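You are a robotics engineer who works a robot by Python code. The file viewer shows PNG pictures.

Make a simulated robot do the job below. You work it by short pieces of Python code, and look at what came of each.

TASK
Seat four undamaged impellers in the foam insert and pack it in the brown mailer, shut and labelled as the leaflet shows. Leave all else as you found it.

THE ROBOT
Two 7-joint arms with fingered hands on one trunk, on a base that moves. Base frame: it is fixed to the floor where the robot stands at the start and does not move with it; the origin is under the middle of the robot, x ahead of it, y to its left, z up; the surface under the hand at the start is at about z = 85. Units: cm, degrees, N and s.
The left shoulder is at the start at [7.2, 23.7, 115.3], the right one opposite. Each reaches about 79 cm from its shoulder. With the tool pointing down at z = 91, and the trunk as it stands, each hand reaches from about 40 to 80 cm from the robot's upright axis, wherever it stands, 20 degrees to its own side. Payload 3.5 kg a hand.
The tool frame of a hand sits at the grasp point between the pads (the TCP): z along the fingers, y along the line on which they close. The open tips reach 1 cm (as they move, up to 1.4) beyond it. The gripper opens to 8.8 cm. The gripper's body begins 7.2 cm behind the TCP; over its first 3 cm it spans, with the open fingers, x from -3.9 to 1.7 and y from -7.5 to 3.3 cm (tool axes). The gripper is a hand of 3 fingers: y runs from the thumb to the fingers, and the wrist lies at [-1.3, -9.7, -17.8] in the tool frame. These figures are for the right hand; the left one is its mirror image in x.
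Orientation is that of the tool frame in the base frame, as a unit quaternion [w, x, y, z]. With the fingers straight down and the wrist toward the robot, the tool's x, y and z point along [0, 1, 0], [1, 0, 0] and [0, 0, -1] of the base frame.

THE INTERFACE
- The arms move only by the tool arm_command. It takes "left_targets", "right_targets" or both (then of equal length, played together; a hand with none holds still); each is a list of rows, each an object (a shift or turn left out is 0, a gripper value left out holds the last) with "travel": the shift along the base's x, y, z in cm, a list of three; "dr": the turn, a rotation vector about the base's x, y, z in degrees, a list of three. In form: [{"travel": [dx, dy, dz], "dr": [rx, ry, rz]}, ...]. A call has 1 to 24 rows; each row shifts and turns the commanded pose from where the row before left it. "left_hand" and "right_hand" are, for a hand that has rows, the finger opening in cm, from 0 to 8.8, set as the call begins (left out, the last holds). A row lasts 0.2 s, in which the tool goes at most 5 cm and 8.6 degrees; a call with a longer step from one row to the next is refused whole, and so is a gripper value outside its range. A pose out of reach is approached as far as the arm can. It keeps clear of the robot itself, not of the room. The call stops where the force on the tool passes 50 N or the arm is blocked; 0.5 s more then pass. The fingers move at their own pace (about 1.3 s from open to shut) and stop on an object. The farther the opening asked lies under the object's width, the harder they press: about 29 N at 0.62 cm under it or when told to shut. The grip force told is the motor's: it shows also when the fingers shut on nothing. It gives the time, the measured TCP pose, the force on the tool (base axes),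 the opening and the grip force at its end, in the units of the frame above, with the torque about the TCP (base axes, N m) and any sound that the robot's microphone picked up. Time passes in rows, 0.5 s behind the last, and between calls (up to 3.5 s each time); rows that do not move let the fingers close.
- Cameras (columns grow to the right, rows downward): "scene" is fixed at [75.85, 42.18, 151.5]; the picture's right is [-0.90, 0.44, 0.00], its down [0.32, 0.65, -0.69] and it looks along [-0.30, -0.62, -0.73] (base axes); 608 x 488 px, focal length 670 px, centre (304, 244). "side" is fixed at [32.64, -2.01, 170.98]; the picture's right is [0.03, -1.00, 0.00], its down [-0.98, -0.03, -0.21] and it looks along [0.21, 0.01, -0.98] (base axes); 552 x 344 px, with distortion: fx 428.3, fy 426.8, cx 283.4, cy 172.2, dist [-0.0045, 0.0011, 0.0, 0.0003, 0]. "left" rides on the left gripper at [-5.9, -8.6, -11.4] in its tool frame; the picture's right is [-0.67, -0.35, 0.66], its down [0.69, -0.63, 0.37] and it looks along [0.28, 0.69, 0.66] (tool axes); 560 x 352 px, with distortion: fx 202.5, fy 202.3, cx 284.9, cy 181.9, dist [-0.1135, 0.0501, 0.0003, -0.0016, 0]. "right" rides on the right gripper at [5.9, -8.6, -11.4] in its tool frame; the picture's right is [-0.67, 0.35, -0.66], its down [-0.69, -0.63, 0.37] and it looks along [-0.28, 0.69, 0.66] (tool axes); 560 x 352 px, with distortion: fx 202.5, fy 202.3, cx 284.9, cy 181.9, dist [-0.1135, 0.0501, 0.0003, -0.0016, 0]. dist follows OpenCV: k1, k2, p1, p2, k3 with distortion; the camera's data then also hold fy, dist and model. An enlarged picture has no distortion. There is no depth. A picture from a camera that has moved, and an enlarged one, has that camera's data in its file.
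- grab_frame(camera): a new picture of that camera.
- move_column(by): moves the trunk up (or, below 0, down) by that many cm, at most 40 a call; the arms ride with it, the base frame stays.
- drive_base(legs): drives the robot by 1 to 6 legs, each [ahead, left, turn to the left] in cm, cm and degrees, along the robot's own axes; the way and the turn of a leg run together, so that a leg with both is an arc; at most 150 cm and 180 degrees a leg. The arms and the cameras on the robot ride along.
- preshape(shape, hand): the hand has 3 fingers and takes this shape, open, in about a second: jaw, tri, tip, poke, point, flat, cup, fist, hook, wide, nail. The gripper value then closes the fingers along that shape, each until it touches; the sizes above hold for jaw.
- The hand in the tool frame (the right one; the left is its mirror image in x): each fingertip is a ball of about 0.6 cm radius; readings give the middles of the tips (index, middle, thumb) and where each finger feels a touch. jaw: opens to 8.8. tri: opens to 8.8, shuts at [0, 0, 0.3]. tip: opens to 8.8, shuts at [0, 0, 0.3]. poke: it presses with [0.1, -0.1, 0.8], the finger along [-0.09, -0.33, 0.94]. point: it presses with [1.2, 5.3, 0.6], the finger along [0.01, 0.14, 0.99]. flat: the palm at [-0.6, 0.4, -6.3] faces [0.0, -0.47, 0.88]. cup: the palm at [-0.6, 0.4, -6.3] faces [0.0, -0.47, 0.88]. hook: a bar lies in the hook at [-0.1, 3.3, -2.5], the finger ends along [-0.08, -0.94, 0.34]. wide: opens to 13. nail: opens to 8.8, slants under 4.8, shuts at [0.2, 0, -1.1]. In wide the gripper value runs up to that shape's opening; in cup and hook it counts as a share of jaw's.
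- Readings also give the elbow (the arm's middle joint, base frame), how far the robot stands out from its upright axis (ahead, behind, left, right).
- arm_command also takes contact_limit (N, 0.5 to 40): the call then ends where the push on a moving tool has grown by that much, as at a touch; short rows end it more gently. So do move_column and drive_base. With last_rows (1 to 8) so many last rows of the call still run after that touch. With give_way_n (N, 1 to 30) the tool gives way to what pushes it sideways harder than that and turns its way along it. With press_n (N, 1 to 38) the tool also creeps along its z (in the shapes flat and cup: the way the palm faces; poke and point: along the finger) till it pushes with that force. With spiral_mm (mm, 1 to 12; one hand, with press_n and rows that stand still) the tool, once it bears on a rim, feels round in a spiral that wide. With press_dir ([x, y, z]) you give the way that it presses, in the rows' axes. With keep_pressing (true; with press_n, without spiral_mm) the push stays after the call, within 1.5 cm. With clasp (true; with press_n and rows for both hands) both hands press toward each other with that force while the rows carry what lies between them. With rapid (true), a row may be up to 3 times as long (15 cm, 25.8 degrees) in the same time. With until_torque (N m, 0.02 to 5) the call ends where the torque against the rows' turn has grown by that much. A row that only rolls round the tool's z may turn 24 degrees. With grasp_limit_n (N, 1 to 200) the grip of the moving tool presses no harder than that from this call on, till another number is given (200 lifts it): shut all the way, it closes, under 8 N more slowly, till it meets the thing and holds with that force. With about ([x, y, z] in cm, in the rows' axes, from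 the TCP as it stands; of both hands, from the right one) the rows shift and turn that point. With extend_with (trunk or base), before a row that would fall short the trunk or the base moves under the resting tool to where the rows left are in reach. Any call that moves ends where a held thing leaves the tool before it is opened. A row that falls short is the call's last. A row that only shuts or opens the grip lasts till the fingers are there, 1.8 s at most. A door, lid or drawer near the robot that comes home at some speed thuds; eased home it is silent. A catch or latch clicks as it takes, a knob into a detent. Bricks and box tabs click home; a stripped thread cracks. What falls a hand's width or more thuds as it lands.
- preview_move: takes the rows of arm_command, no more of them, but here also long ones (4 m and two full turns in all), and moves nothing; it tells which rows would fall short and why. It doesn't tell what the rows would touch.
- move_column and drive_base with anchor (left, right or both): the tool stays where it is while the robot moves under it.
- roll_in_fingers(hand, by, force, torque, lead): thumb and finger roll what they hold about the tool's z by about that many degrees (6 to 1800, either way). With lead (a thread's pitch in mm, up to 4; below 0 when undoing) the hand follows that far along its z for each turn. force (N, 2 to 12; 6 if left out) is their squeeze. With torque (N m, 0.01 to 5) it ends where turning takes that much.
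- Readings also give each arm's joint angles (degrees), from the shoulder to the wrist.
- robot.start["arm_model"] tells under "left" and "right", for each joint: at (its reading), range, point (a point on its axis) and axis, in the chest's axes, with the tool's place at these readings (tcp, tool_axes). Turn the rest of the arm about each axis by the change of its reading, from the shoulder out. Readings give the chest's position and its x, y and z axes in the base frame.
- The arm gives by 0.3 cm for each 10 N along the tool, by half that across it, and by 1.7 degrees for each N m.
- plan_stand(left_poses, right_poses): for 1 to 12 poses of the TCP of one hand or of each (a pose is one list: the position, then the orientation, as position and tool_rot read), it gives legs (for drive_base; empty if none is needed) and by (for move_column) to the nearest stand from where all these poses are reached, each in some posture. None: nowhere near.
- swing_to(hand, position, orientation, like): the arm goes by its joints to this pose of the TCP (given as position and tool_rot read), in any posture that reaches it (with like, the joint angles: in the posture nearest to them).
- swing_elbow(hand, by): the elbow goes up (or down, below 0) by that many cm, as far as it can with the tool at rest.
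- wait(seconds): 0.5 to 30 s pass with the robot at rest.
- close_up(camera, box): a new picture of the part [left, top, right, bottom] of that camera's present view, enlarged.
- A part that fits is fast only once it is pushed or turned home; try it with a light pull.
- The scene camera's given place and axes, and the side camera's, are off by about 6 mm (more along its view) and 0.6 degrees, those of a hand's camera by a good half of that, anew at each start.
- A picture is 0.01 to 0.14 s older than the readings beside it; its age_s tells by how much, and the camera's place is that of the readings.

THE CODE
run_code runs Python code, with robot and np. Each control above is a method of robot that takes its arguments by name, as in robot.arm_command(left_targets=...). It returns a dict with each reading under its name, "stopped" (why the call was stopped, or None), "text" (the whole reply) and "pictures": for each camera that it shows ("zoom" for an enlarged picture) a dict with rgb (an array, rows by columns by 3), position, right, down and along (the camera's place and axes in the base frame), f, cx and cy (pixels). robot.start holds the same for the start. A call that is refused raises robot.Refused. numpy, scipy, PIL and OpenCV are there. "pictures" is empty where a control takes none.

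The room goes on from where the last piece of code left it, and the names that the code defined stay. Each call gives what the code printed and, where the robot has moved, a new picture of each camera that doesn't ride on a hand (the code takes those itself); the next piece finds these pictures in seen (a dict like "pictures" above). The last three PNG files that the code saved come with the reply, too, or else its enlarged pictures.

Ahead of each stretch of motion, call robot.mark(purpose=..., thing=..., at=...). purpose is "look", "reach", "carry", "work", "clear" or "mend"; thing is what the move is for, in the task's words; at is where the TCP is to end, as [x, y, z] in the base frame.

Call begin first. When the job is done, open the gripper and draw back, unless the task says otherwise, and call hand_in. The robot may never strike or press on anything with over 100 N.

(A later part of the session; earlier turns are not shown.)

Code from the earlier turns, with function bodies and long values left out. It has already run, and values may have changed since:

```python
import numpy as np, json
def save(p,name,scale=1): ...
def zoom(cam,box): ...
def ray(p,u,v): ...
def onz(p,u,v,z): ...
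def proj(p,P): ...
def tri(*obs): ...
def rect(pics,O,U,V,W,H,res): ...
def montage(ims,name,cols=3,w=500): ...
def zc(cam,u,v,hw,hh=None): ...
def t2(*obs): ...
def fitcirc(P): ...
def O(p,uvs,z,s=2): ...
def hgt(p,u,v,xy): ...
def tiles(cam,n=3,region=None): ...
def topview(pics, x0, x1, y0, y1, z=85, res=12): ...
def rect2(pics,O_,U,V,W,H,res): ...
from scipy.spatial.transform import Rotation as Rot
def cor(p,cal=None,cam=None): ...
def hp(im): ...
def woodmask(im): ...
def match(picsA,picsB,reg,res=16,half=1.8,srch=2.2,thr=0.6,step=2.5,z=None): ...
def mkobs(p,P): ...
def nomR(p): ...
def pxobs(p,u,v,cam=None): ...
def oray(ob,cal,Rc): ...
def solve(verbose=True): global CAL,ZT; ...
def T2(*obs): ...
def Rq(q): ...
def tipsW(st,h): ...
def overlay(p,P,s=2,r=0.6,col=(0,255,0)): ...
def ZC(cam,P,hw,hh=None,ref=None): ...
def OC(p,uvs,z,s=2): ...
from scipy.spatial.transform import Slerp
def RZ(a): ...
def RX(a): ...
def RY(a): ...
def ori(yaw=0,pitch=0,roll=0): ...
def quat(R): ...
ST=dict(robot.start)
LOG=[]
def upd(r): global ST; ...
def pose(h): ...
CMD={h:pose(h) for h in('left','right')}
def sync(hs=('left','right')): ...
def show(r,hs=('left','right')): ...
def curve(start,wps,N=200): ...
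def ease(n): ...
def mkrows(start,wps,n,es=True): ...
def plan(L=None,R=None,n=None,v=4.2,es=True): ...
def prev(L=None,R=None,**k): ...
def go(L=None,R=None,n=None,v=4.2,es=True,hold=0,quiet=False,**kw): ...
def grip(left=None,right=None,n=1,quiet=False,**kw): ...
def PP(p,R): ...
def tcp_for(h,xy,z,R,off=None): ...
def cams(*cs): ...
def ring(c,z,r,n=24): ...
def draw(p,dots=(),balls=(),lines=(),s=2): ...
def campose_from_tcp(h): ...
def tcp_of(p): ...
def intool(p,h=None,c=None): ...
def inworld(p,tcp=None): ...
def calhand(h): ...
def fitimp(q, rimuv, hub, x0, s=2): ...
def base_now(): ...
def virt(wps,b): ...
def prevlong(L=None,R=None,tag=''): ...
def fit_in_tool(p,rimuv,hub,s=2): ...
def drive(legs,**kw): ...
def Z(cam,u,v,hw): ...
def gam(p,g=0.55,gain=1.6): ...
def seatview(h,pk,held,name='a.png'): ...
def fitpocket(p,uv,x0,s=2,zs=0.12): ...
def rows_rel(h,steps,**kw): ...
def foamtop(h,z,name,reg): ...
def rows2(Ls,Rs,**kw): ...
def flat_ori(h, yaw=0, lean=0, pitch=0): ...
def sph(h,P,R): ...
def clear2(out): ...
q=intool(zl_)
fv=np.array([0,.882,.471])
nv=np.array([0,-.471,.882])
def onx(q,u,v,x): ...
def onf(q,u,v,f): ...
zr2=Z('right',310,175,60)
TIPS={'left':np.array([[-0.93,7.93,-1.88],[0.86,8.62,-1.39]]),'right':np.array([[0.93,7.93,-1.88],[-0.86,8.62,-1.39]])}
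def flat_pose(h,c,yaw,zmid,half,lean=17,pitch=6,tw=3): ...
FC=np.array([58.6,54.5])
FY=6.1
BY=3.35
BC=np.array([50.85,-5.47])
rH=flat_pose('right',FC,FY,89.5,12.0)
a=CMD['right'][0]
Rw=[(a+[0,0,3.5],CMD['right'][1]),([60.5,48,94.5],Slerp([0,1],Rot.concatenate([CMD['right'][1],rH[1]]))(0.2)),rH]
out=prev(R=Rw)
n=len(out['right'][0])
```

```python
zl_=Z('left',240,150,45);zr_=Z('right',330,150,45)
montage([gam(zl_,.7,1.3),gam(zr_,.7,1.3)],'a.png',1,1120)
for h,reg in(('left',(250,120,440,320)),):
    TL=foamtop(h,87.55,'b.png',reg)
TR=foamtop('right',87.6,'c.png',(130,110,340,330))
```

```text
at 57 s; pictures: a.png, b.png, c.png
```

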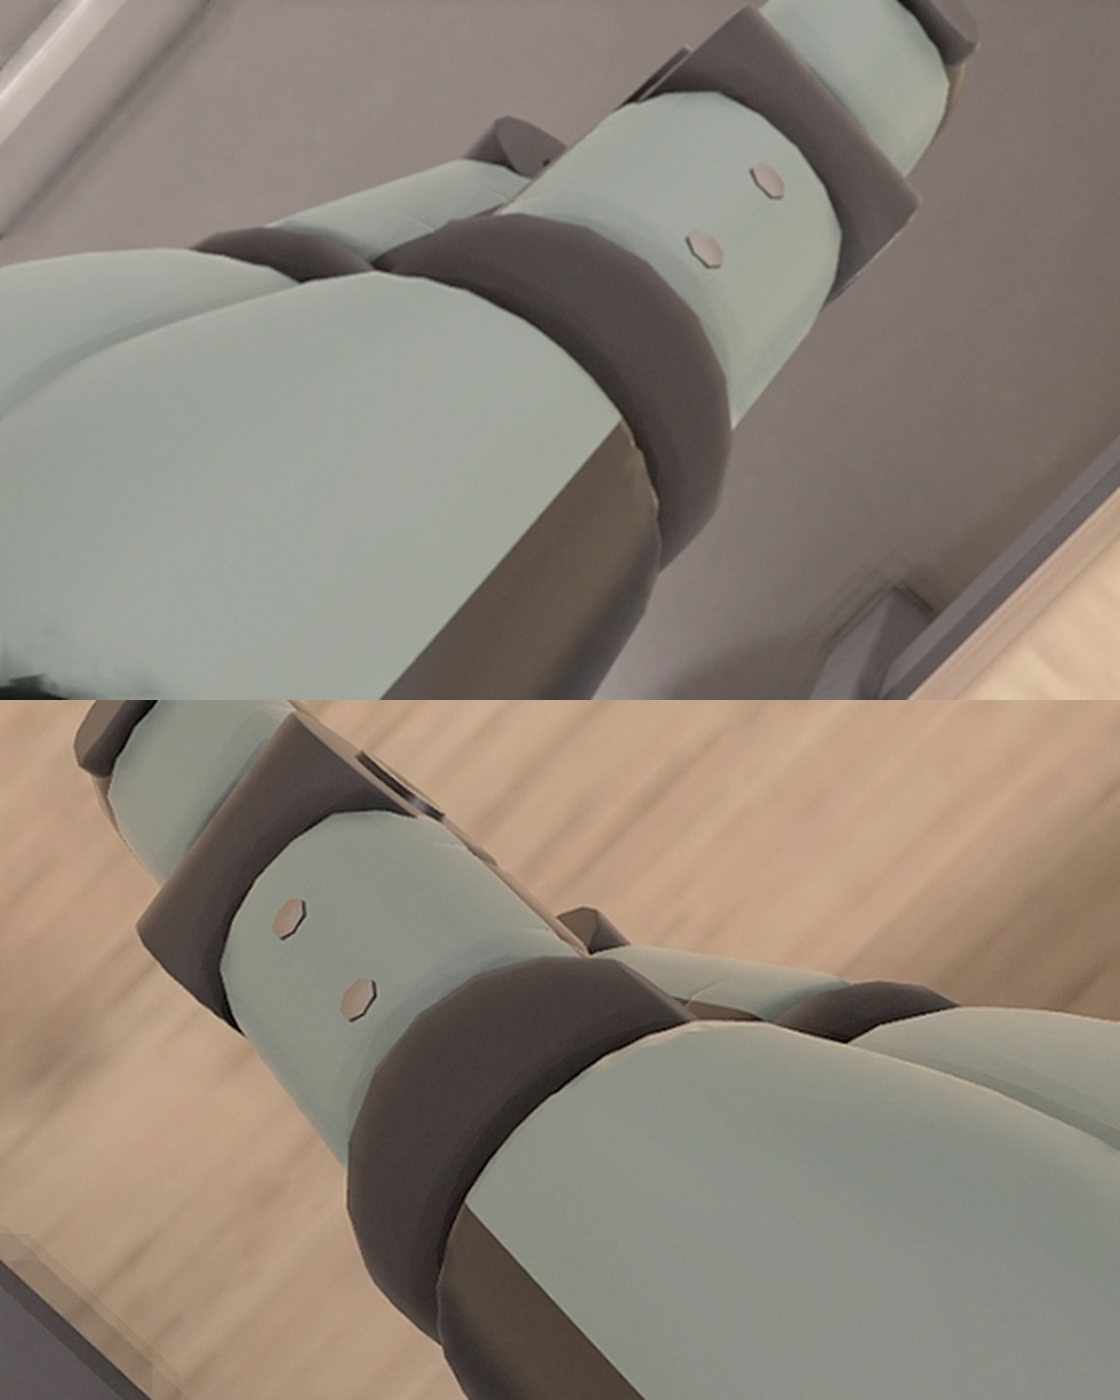

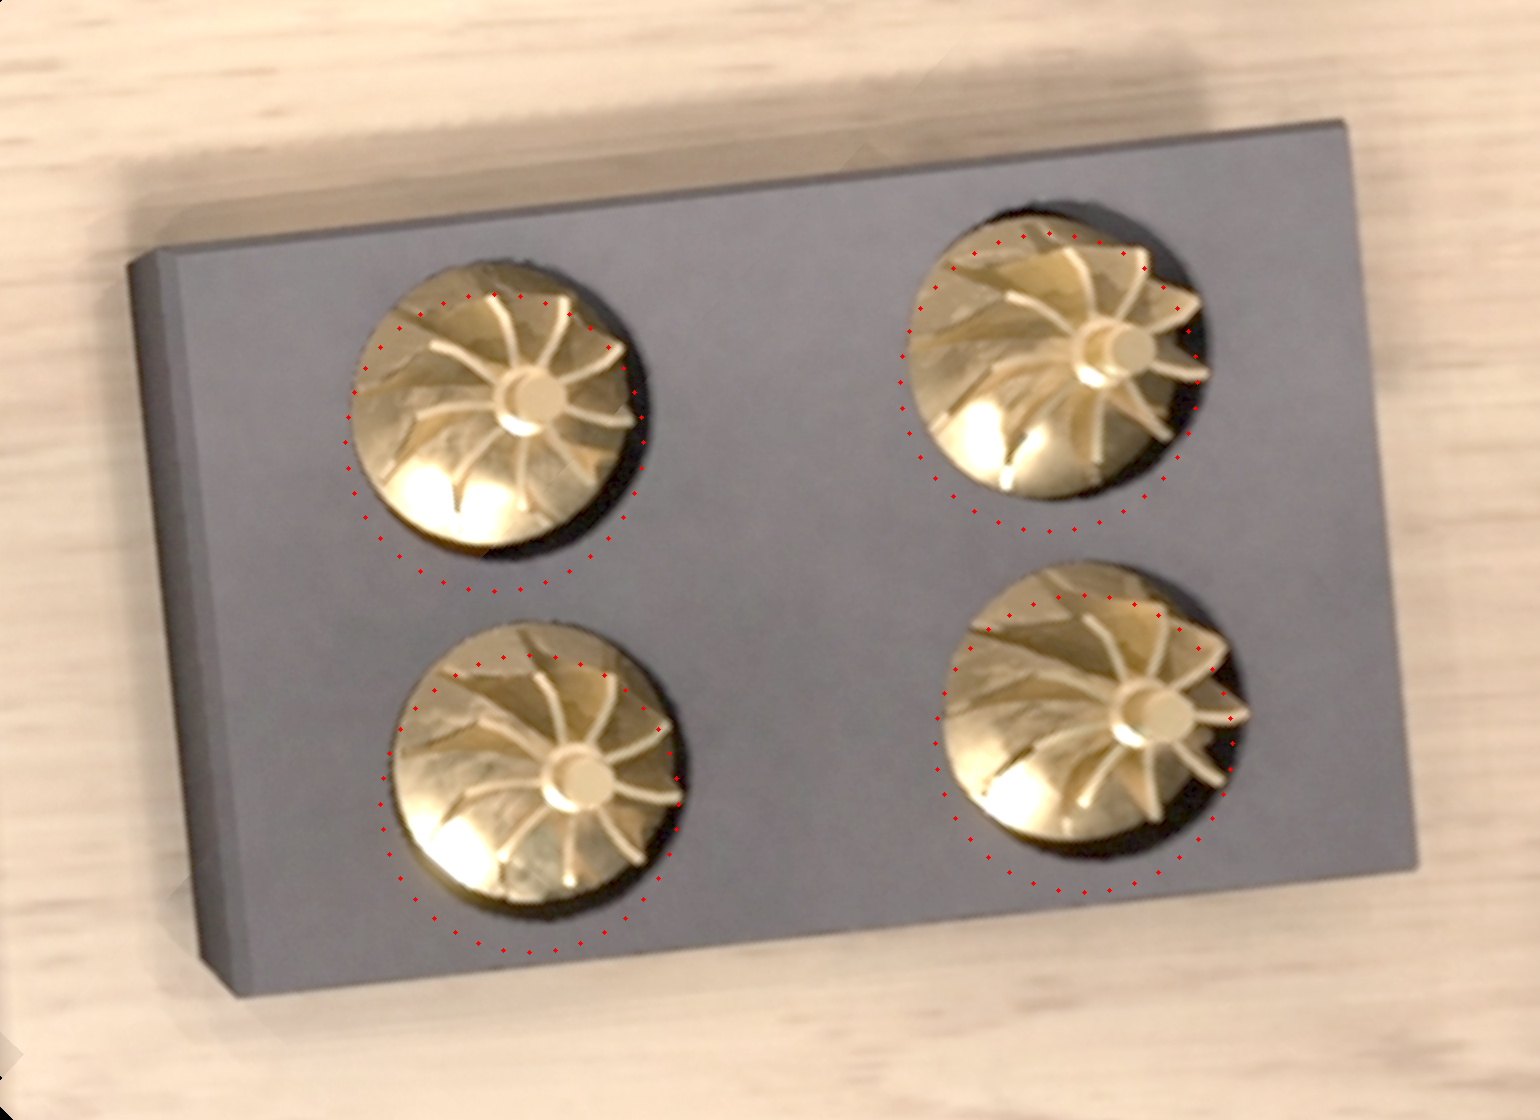

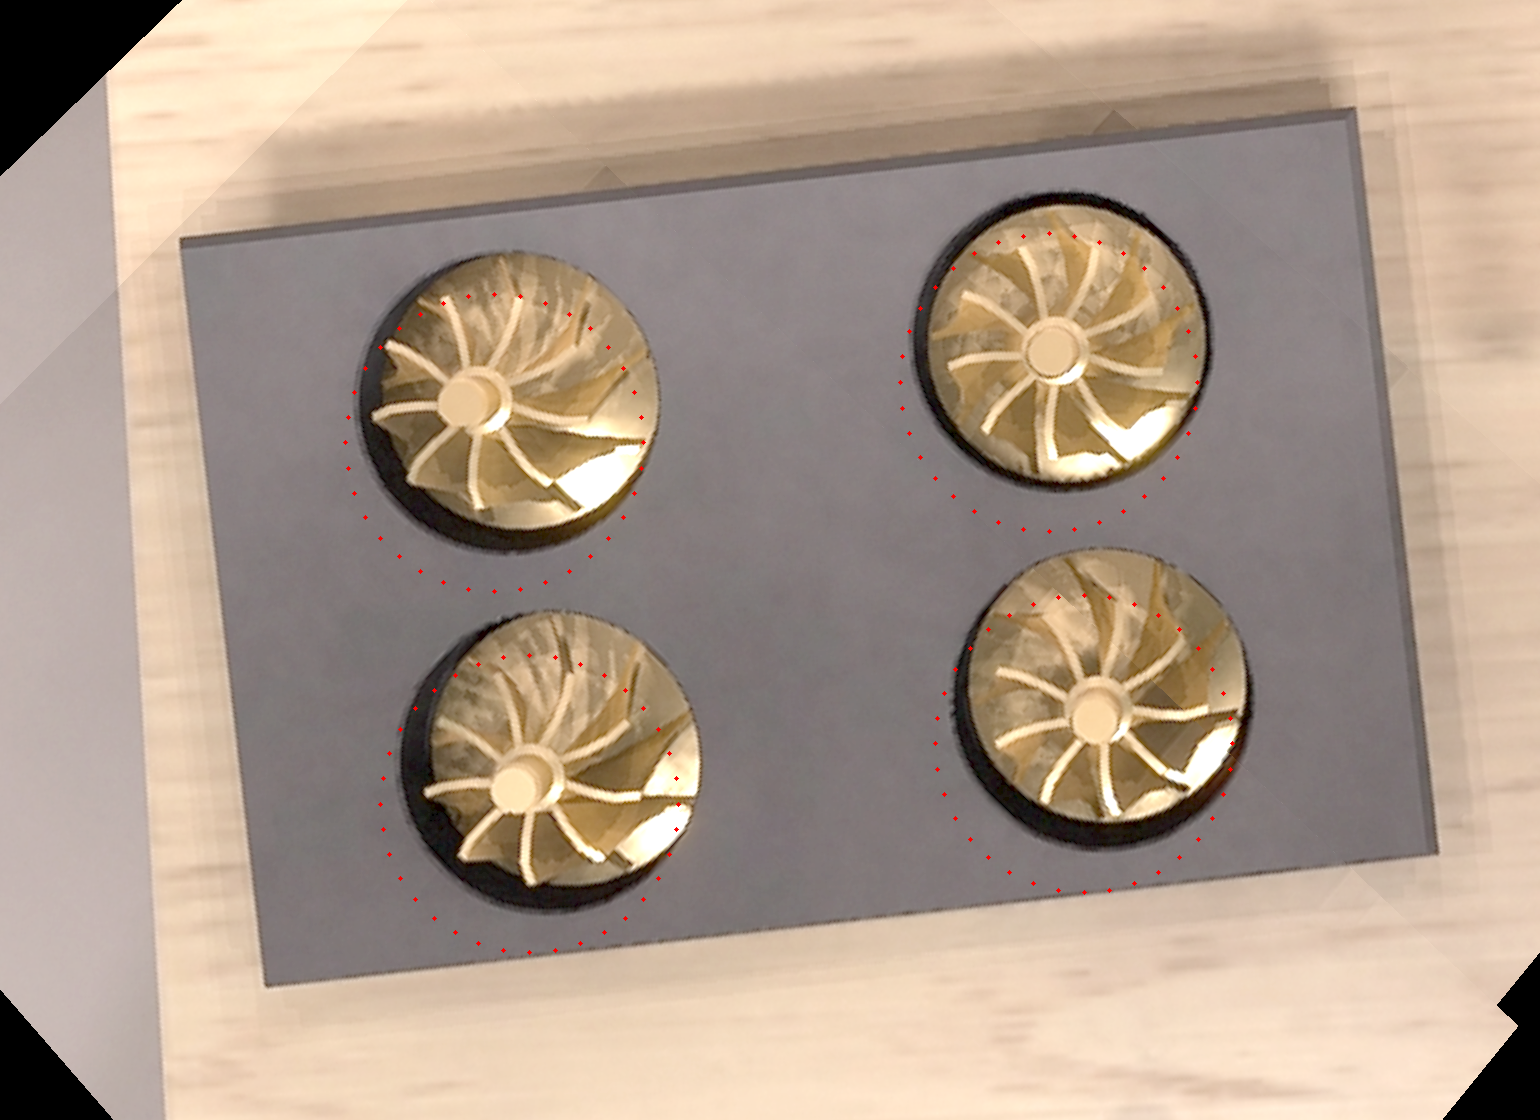

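```python
q=intool(zl_);print('PIP back',onf(q,500,118,2.6))
TIPS={'left':np.array([[-1.0,8.07,-2.05],[0.89,8.93,-1.67]]),'right':np.array([[1.0,8.07,-2.05],[-0.89,8.93,-1.67]])}
FC=np.array([58.85,54.53])
for lean,pitch,tw in[(15,6,8),(15,6,5),(15,3,8)]:
    l=flat_pose('left',FC,FY,85.85,9.75,lean,pitch,tw);r_=flat_pose('right',FC,FY,85.85,9.75,lean,pitch,tw)
    print(lean,pitch,tw,RZ(-FY).apply(l[0]+l[1].apply(np.vstack([TIPS['left'],[-3.36,4.76,-4.01],[-5.9,-8.6,-11.4]]))-[*FC,85.1]).ravel())
    up=np.array([0,0,10.]);e=RZ(FY).apply([0,.8,0])
    prevlong([(l[0]+[0,1,3],l[1]),l,(l[0]-e,l[1]),(l[0]+up-e,l[1]),(l[0]+up+[-5,0,0]-e,l[1])],[(r_[0]+[0,-1,2],r_[1]),r_,(r_[0]+e,r_[1]),(r_[0]+up+e,r_[1]),(r_[0]+up+[-5,0,0]+e,r_[1])])
```

```text
PIP back (array([-1.69,  5.71, -5.16]), np.float64(2.6), np.float64(-7.24))
15 6 8 [ 0.91  9.72  1.83 -0.91  9.78  0.75  2.96  9.17  5.81  4.45  5.61 20.8 ]
 left hand would fall short: row 5 (row 5: joint 3, 7 at its end (1 is at the shoulder); short by 0.9 cm and 0.0 degrees; another posture of the arm reaches the last pose; with extend_with the robot looks for a place from which the rows are in reach)
15 6 5 [ 0.9   9.67  1.83 -0.9   9.83  0.75  2.92  9.02  5.81  4.22  5.38 20.8 ]
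 every row is in reach
15 3 8 [ 0.93  9.72  1.74 -0.93  9.78  0.75  3.19  9.2   5.61  5.45  5.75 20.53]
 every row is in reach
at 57 s; pictures: scene, side
```

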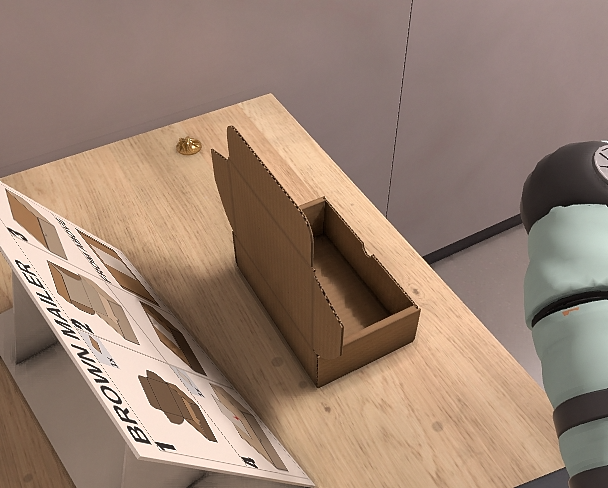

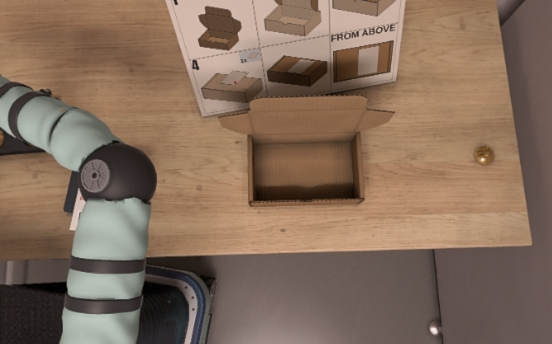

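```python
GP=dict(lean=15.5,pitch=8,tw=5)
l=flat_pose('left',FC,FY,85.88,9.65,**GP);r_=flat_pose('right',FC,FY,85.88,9.65,**GP)
ey=RZ(FY).apply([0,1,0]);up=np.array([0,0,9.])
prevlong([(l[0]+[0,1,3],l[1]),l,(l[0]-.7*ey,l[1]),(l[0]+up-.7*ey,l[1])],[(r_[0]+[0,-1,2],r_[1]),r_,(r_[0]+.7*ey,r_[1]),(r_[0]+up+.7*ey,r_[1])])
robot.mark(purpose='reach',thing='foam insert',at=[float(x) for x in r_[0]])
r=go(L=[(l[0]+1.5*ey+[0,0,2],l[1]),l],R=[(r_[0]-1.0*ey+[0,0,1.5],r_[1]),r_],n=7)
def infoam(P): return RZ(-FY).apply(np.atleast_2d(P)-[*FC,85.12])
for h in('left','right'): print(infoam(tipsW(ST,h)).ravel(), infoam(CMD[h][0]+CMD[h][1].apply(ST[h+'_fingertips'])).ravel())
c=cams('left','right');save(gam(c['left'],.7,1.2),'a.png',2);save(gam(c['right'],.7,1.2),'b.png',2)
```

```text
every row is in reach
t 58.8 stopped: None
  left [58.68 56.89 91.3 ] err [ 0.19 -0.02  0.03] [-0.08  0.52  0.11] F [0.0, -0.5, -0.7] T [0.01, -0.01, -0.02] open 8.05 grip 0.0
  right [58.91 52.05 91.25] err [-0.09 -0.08 -0.02] [-0.07  0.24 -0.18] F [0.4, -0.6, 0.3] T [0.01, -0.03, 0.02] open 0.01 grip 0.0
    left_fingertips: [[-1.01, 8.07, -2.05], [0.89, 8.93, -1.67], [-3.36, 4.76, -4.01]]
    left_joint angles: [131.9, 53.3, -147.2, 114.6, 117.0, -27.0, 173.7]
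    left_elbow: [42.0, 75.64, 133.42]
    right_fingertips: [[0.99, 8.02, -1.96], [-0.89, 8.9, -1.66], [3.31, 4.79, -3.87]]
    right_joint angles: [100.0, 19.0, -86.5, 76.3, -111.0, 77.7, -43.5]
    right_elbow: [41.45, 20.49, 116.79]
    left joints allow a turn about the tool's z of: [0.0, -40.0]
    right joints allow a turn about the tool's z of: [120.0, -60.0]
    robot x, y, heading: [6.96, 46.12, -7.9]
    chest position: [9.17, 45.58, 114.58]
[ 1.03  9.53  1.92 -0.76  9.69  0.8   2.94  8.83  5.94] [ 0.89  9.57  1.9  -0.88  9.73  0.76  2.77  8.87  5.94]
[ 0.74 -9.54  1.86 -1.03 -9.77  0.77  2.62 -8.86  5.79] [ 0.89 -9.47  1.87 -0.88 -9.7   0.77  2.74 -8.78  5.82]
at 59 s; pictures: scene, side, a.png, b.png
```

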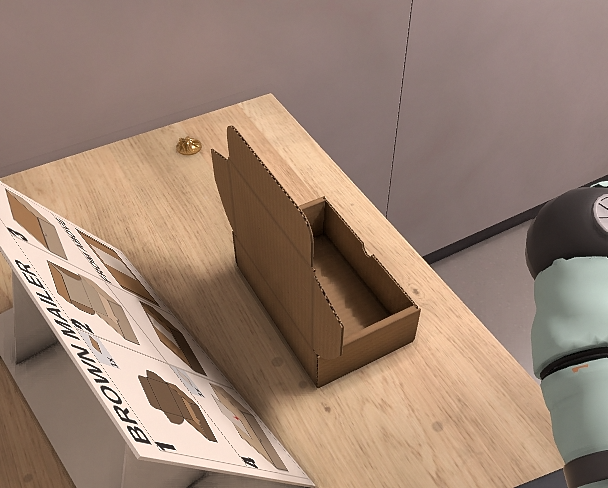

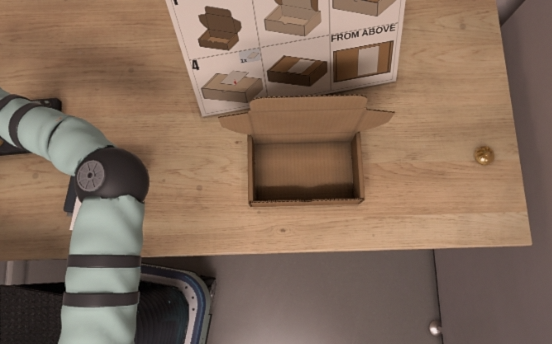

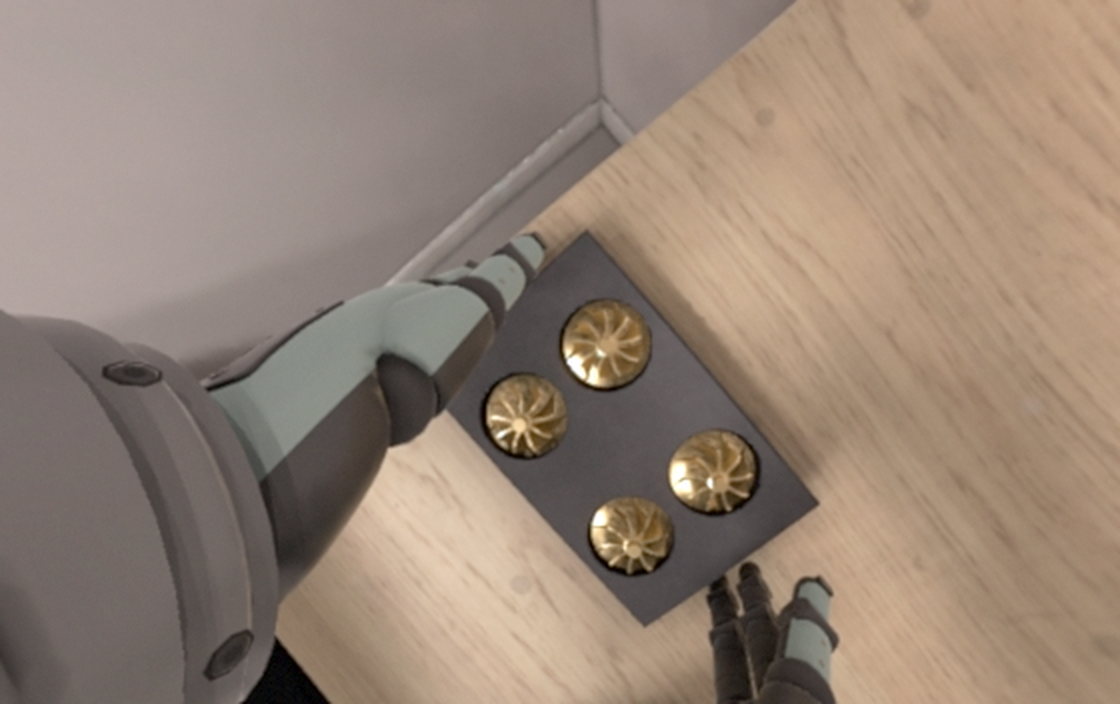

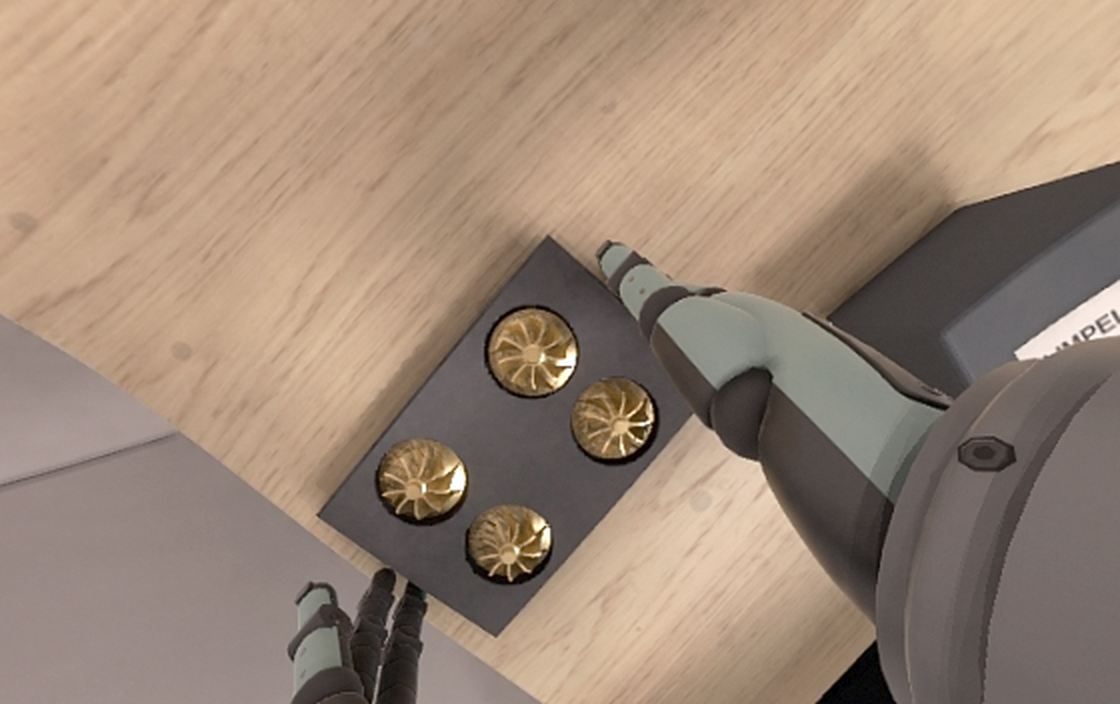

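```python
def boxlines(c,yaw,hx,hy,z): return np.array([c[0],c[1],z])+RZ(yaw).apply([[hx,hy,0],[hx,-hy,0],[-hx,-hy,0],[-hx,hy,0],[hx,hy,0]])
ims=[]
for h,o,uv in(('left','right',(360,275)),('right','left',(205,280))):
    p=Z(h,*uv,70);q=inworld(p);q['rgb']=gam(p,.7,1.3)
    ims.append(draw(q,balls=CMD[o][0]+CMD[o][1].apply(ST[o+'_fingertips']),lines=[boxlines(FC,FY,5.52,8.55,87.2)]))
montage(ims,'a.png',1,1120)
def rigid(poses,c,dp,dyaw):
    return {h:(RZ(dyaw).apply(poses[h][0]-c)+c+dp,RZ(dyaw)*poses[h][1]) for h in poses}
G0={'left':(CMD['left'][0]-.6*ey,CMD['left'][1]),'right':(CMD['right'][0]+.6*ey,CMD['right'][1])}
c0=np.array([*FC,85.12])
for dp,dy in[([0,0,9],0),([0,0,9],-6),([-2,-3,9],-10),([-4,-6,9],-13.9)]:
    seq=[G0,rigid(G0,c0,np.array([0,0,2.]),0),rigid(G0,c0,np.array(dp,float),dy),rigid(G0,c0,np.array(dp,float)+[0,0,-8.7],dy)]
    prevlong([s['left'] for s in seq],[s['right'] for s in seq],str((dp,dy)))
```

```text
([0, 0, 9], 0) every row is in reach
([0, 0, 9], -6) every row is in reach
([-2, -3, 9], -10) every row is in reach
([-4, -6, 9], -13.9) every row is in reach
at 59 s; pictures: scene, side, a.png
```

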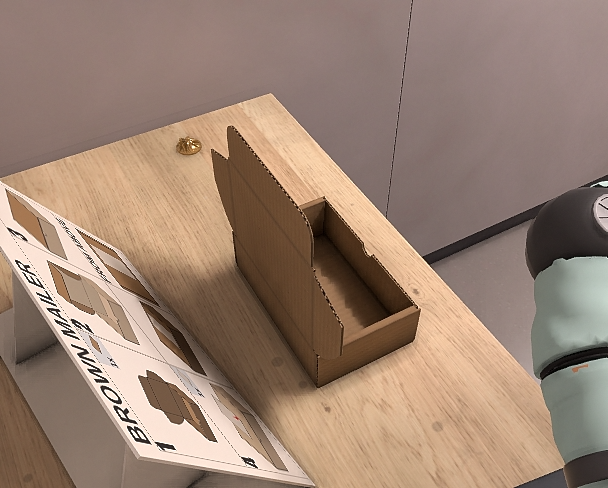

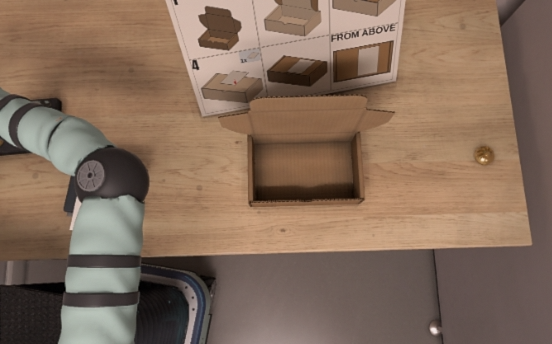

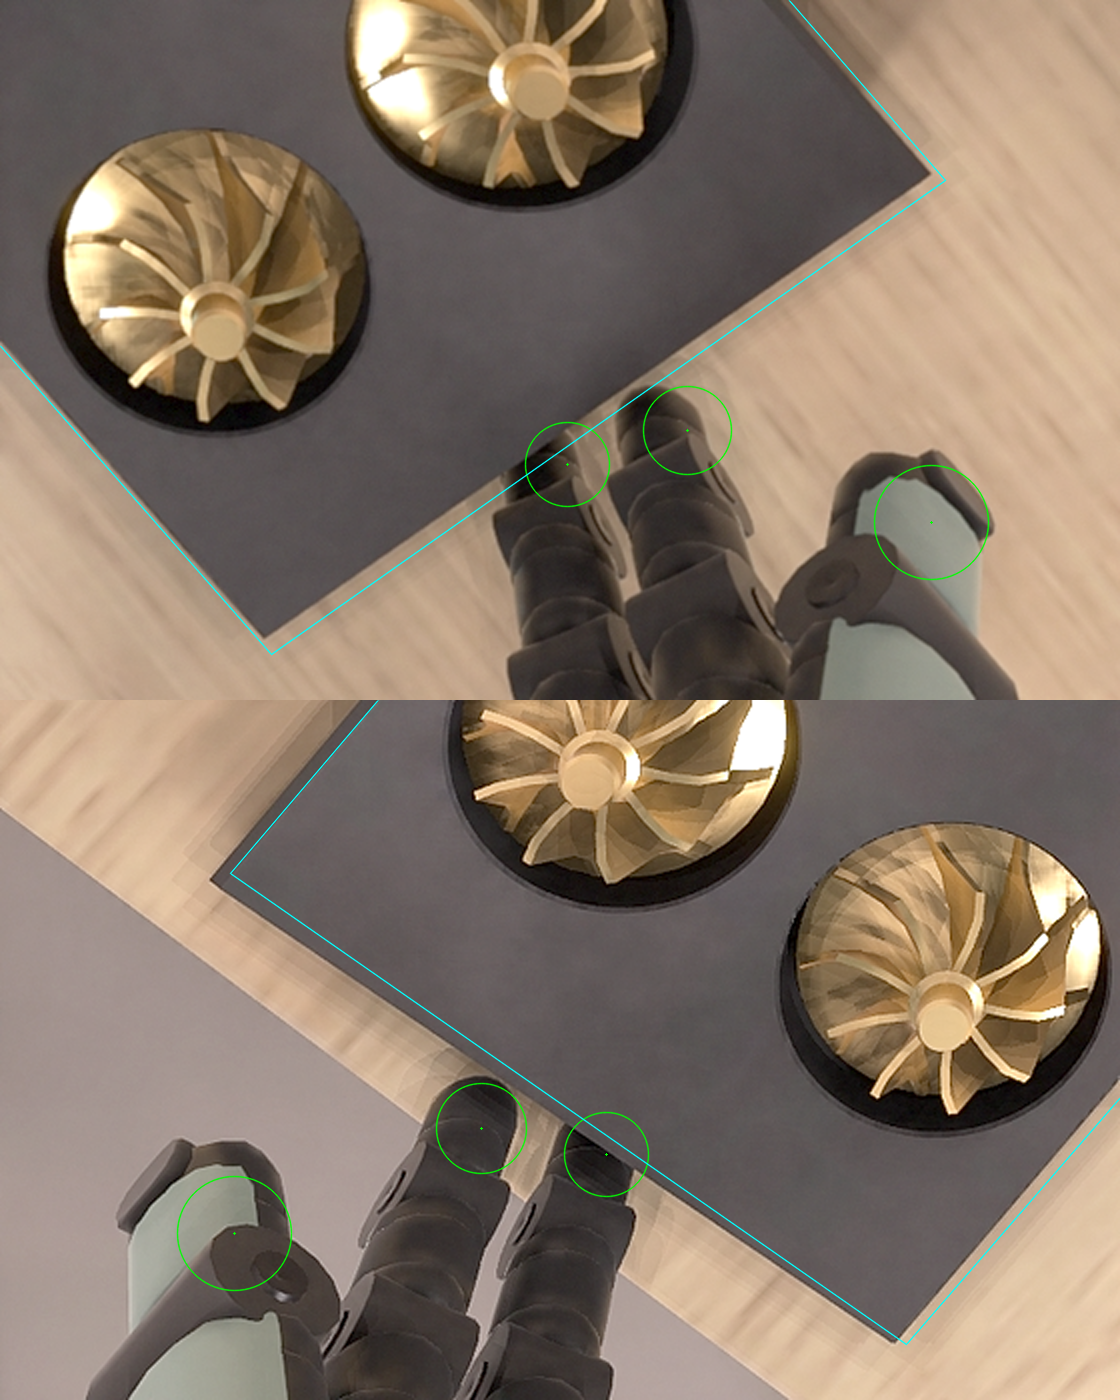

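```python
ex=RZ(FY).apply([1,0,0])
robot.mark(purpose='reach',thing='foam insert',at=[float(x) for x in CMD['right'][0]+0.7*ey])
r=go(L=[(CMD['left'][0]-0.45*ey+0.1*ex-[0,0,.05],CMD['left'][1])],R=[(CMD['right'][0]+0.5*ey+0.2*ex-[0,0,.05],CMD['right'][1])],n=2,quiet=True)
print(ST['left_wrist_force'],ST['right_wrist_force'],ST.get('left_touch'),ST.get('right_touch'))
def upd(r):
    global ST
    for k in list(ST):
        if k.endswith('_touch') or k.endswith('mean force'): ST.pop(k)
    ST={**ST,**{k:v for k,v in r.items() if k not in('pictures',)}}; LOG.append({k:v for k,v in r.items() if k!='pictures'}); return r
z=[{'travel':[0,0,0]}]*6
r=upd(robot.arm_command(left_targets=z,right_targets=z,clasp=True,press_n=6));show(r)
for h in('left','right'): print(infoam(tipsW(ST,h)).ravel())
```

```text
[0.0, 0.4, 0.7] [-0.1, -1.6, -0.7] [[-0.89, 7.68, -1.73], None, None] [[0.95, 7.34, -1.86], None, None]
t 61.6 stopped: None
  left [58.82 56.17 91.2 ] err [ 0.18 -0.3  -0.02] [0.04 0.79 0.13] F [0.2, 4.7, -0.9] T [0.08, 0.01, 0.02] open 8.05 grip 0.1
  right [58.95 52.92 91.17] err [-0.2   0.27 -0.05] [-0.43  0.19 -0.1 ] F [0.0, -4.0, 1.3] T [-0.27, 0.0, -0.02] open 8.05 grip 0.1
    left_mean force: [-0.47, 2.89, 0.09]
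    left_fingertips: [[-0.98, 8.18, -2.15], [0.89, 8.93, -1.67], [-3.36, 4.76, -4.01]]
    left_touch: [[-1.02, 7.69, -2.08], [0.84, 8.57, -1.4], -]
    left_joint angles: [131.6, 52.2, -146.4, 113.8, 118.1, -27.7, 174.1]
    left_elbow: [42.53, 74.71, 133.05]
    right_mean force: [-0.14, -3.34, 0.3]
    right_fingertips: [[1.02, 8.15, -2.46], [-0.97, 9.29, -1.98], [3.36, 4.65, -3.86]]
    right_touch: [[0.92, 7.79, -2.08], [-0.9, 7.61, -2.51], -]
    right_joint angles: [100.5, 17.3, -86.6, 74.4, -110.7, 78.1, -43.8]
    right_elbow: [41.82, 21.77, 116.41]
    left joints allow a turn about the tool's z of: [0.0, -40.0]
    right joints allow a turn about the tool's z of: [80.0, -60.0]
    robot x, y, heading: [6.97, 46.12, -7.9]
    chest position: [9.18, 45.6, 114.58]
[ 1.02  8.95  1.82 -0.73  8.97  0.72  3.    8.1   5.85]
[ 0.84 -9.15  2.08 -1.01 -9.44  0.67  2.81 -7.9   5.85]
at 62 s; pictures: scene, side
```

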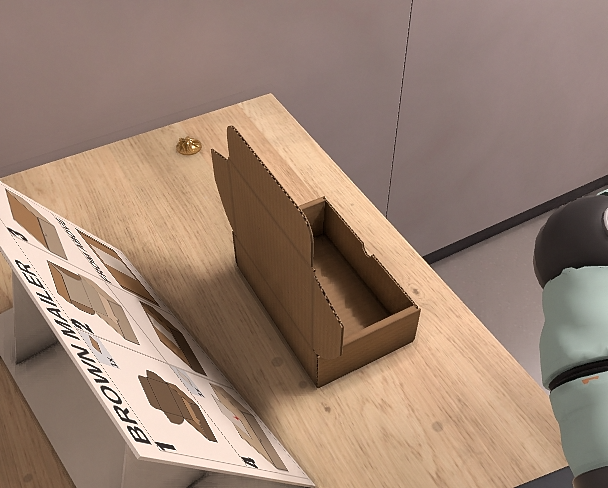

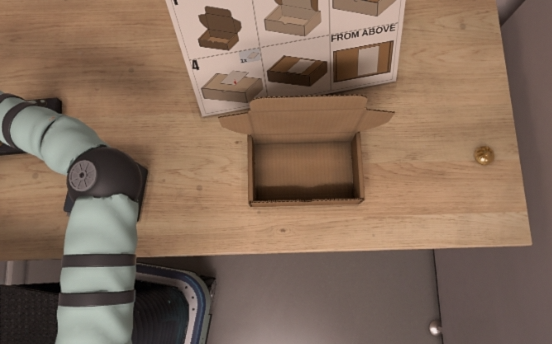

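```python
sync()
def tipviews(name='a.png'):
    ims=[]
    for h,o,uv in(('left','right',(360,275)),('right','left',(205,280))):
        p=Z(h,*uv,70);ims.append(gam(p,.7,1.3))
    montage(ims,name,1,1120)
tipviews()
print(LOG[-1]['text'])
```

```text
time: 61.6
left_position: [58.82, 56.17, 91.2]
left_tool_rot: [0.096, -0.065, 0.916, -0.384]
left_wrist_force: [0.2, 4.7, -0.9]
left_mean force: [-0.47, 2.89, 0.09]
left_ft_torque: [0.08, 0.01, 0.02]
left_opening: 8.05
left_grip_force: 0.1
left_shape: flat
left_fingertips: [[-0.98, 8.18, -2.15], [0.89, 8.93, -1.67], [-3.36, 4.76, -4.01]]
left_touch: [[-1.02, 7.69, -2.08], [0.84, 8.57, -1.4], -]
left_joint angles: [131.6, 52.2, -146.4, 113.8, 118.1, -27.7, 174.1]
left_elbow: [42.53, 74.71, 133.05]
right_position: [58.95, 52.92, 91.17]
right_tool_rot: [-0.39, 0.918, 0.035, 0.059]
right_wrist_force: [0.0, -4.0, 1.3]
right_mean force: [-0.14, -3.34, 0.3]
right_ft_torque: [-0.27, 0.0, -0.02]
right_opening: 8.05
right_grip_force: 0.1
right_shape: flat
right_fingertips: [[1.02, 8.15, -2.46], [-0.97, 9.29, -1.98], [3.36, 4.65, -3.86]]
right_touch: [[0.92, 7.79, -2.08], [-0.9, 7.61, -2.51], -]
right_joint angles: [100.5, 17.3, -86.6, 74.4, -110.7, 78.1, -43.8]
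right_elbow: [41.82, 21.77, 116.41]
left joints allow a turn about the tool's z of: [0.0, -40.0]
right joints allow a turn about the tool's z of: [80.0, -60.0]
trunk travel left (down, up): [-22.3, 23.2]
robot x, y, heading: [6.97, 46.12, -7.9]
stands out: [55.8, 23.6, 40.8, 30.1]
chest position: [9.18, 45.6, 114.58]
chest axes: [[0.9798, -0.137, -0.1457], [0.1383, 0.9904, -0.001], [0.1444, -0.0192, 0.9893]]
at 62 s; pictures: a.png
```

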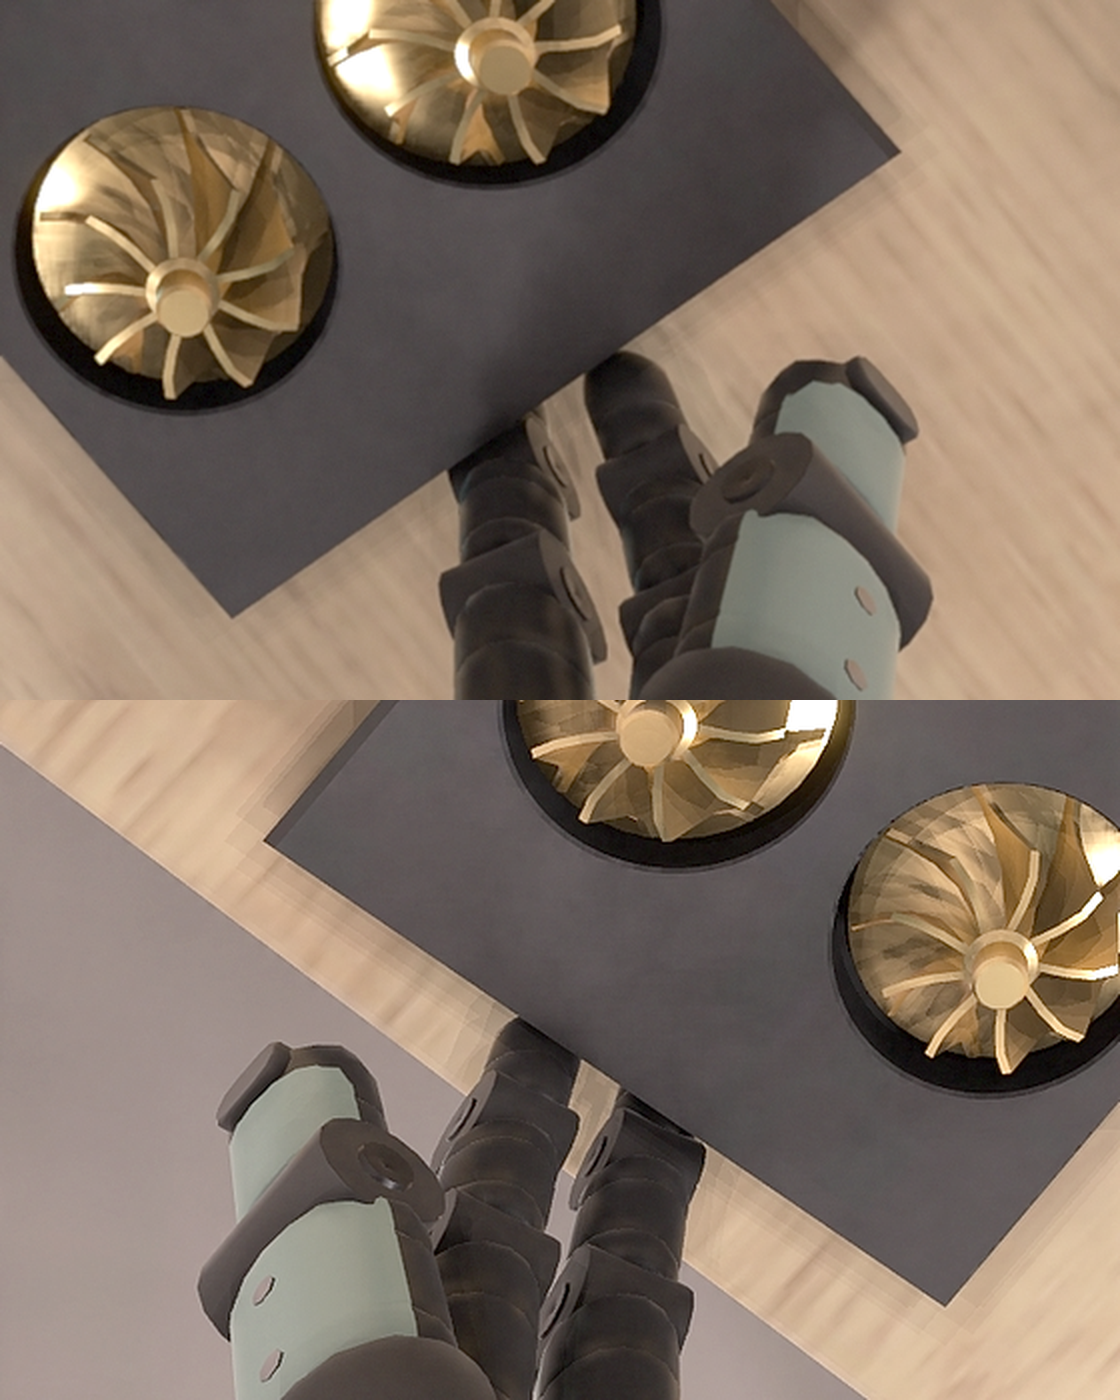

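```python
robot.mark(purpose='carry',thing='loaded foam insert into the brown mailer',at=[51.2,-7.1,91.4])
z=[{'travel':[0,0,0]}]*3+[{'travel':[0,0,0.3]}]*4+[{'travel':[0,0,0]}]*3
r=upd(robot.arm_command(left_targets=z,right_targets=z,clasp=True,press_n=6,grasp_limit_n=200));show(r);sync()
for h in('left','right'): print(infoam(tipsW(ST,h)).ravel())
tipviews()
c=cams('left','right');montage([gam(c['left'],.7,1.2),gam(c['right'],.7,1.2)],'b.png',2,800)
```

```text
t 64.1 stopped: None
  left [58.91 56.27 92.36] err [0.09 0.1  1.16] [ 0.38 -0.12 -0.04] F [-1.0, 7.8, -2.4] T [0.22, 0.0, 0.0] open 8.05 grip 0.0
  right [59.17 52.86 92.35] err [ 0.22 -0.06  1.18] [-0.25 -0.21 -0.11] F [0.7, -7.9, -1.7] T [-0.25, 0.03, -0.02] open 8.05 grip 0.0
    left_mean force: [-0.76, 7.65, -1.58]
    left_fingertips: [[-0.96, 8.03, -2.15], [0.85, 8.85, -1.57], [-3.36, 4.76, -4.01]]
    left_touch: [[-0.9, 7.76, -1.88], [0.97, 8.39, -1.5], -]
    left_joint angles: [133.4, 53.4, -146.3, 114.6, 119.4, -29.6, 173.8]
    left_elbow: [41.54, 75.4, 133.83]
    right_mean force: [0.66, -7.73, -1.71]
    right_fingertips: [[1.03, 7.94, -2.06], [-0.9, 8.89, -1.56], [3.36, 4.65, -3.86]]
    right_touch: [[0.92, 7.7, -1.93], [-1.02, 8.41, -1.38], -]
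    right_joint angles: [101.7, 17.9, -86.2, 74.8, -110.1, 79.1, -44.2]
    right_elbow: [41.98, 21.76, 117.21]
    left joints allow a turn about the tool's z of: [0.0, -30.0]
    right joints allow a turn about the tool's z of: [80.0, -70.0]
    robot x, y, heading: [6.97, 46.11, -7.8]
    chest position: [9.25, 45.63, 114.62]
[ 1.12  8.96  3.14 -0.56  8.97  1.92  3.1   8.19  7.06]
[ 1.12 -8.83  3.17 -0.67 -8.98  1.88  3.01 -7.99  7.07]
at 64 s; pictures: scene, side, a.png, b.png
```

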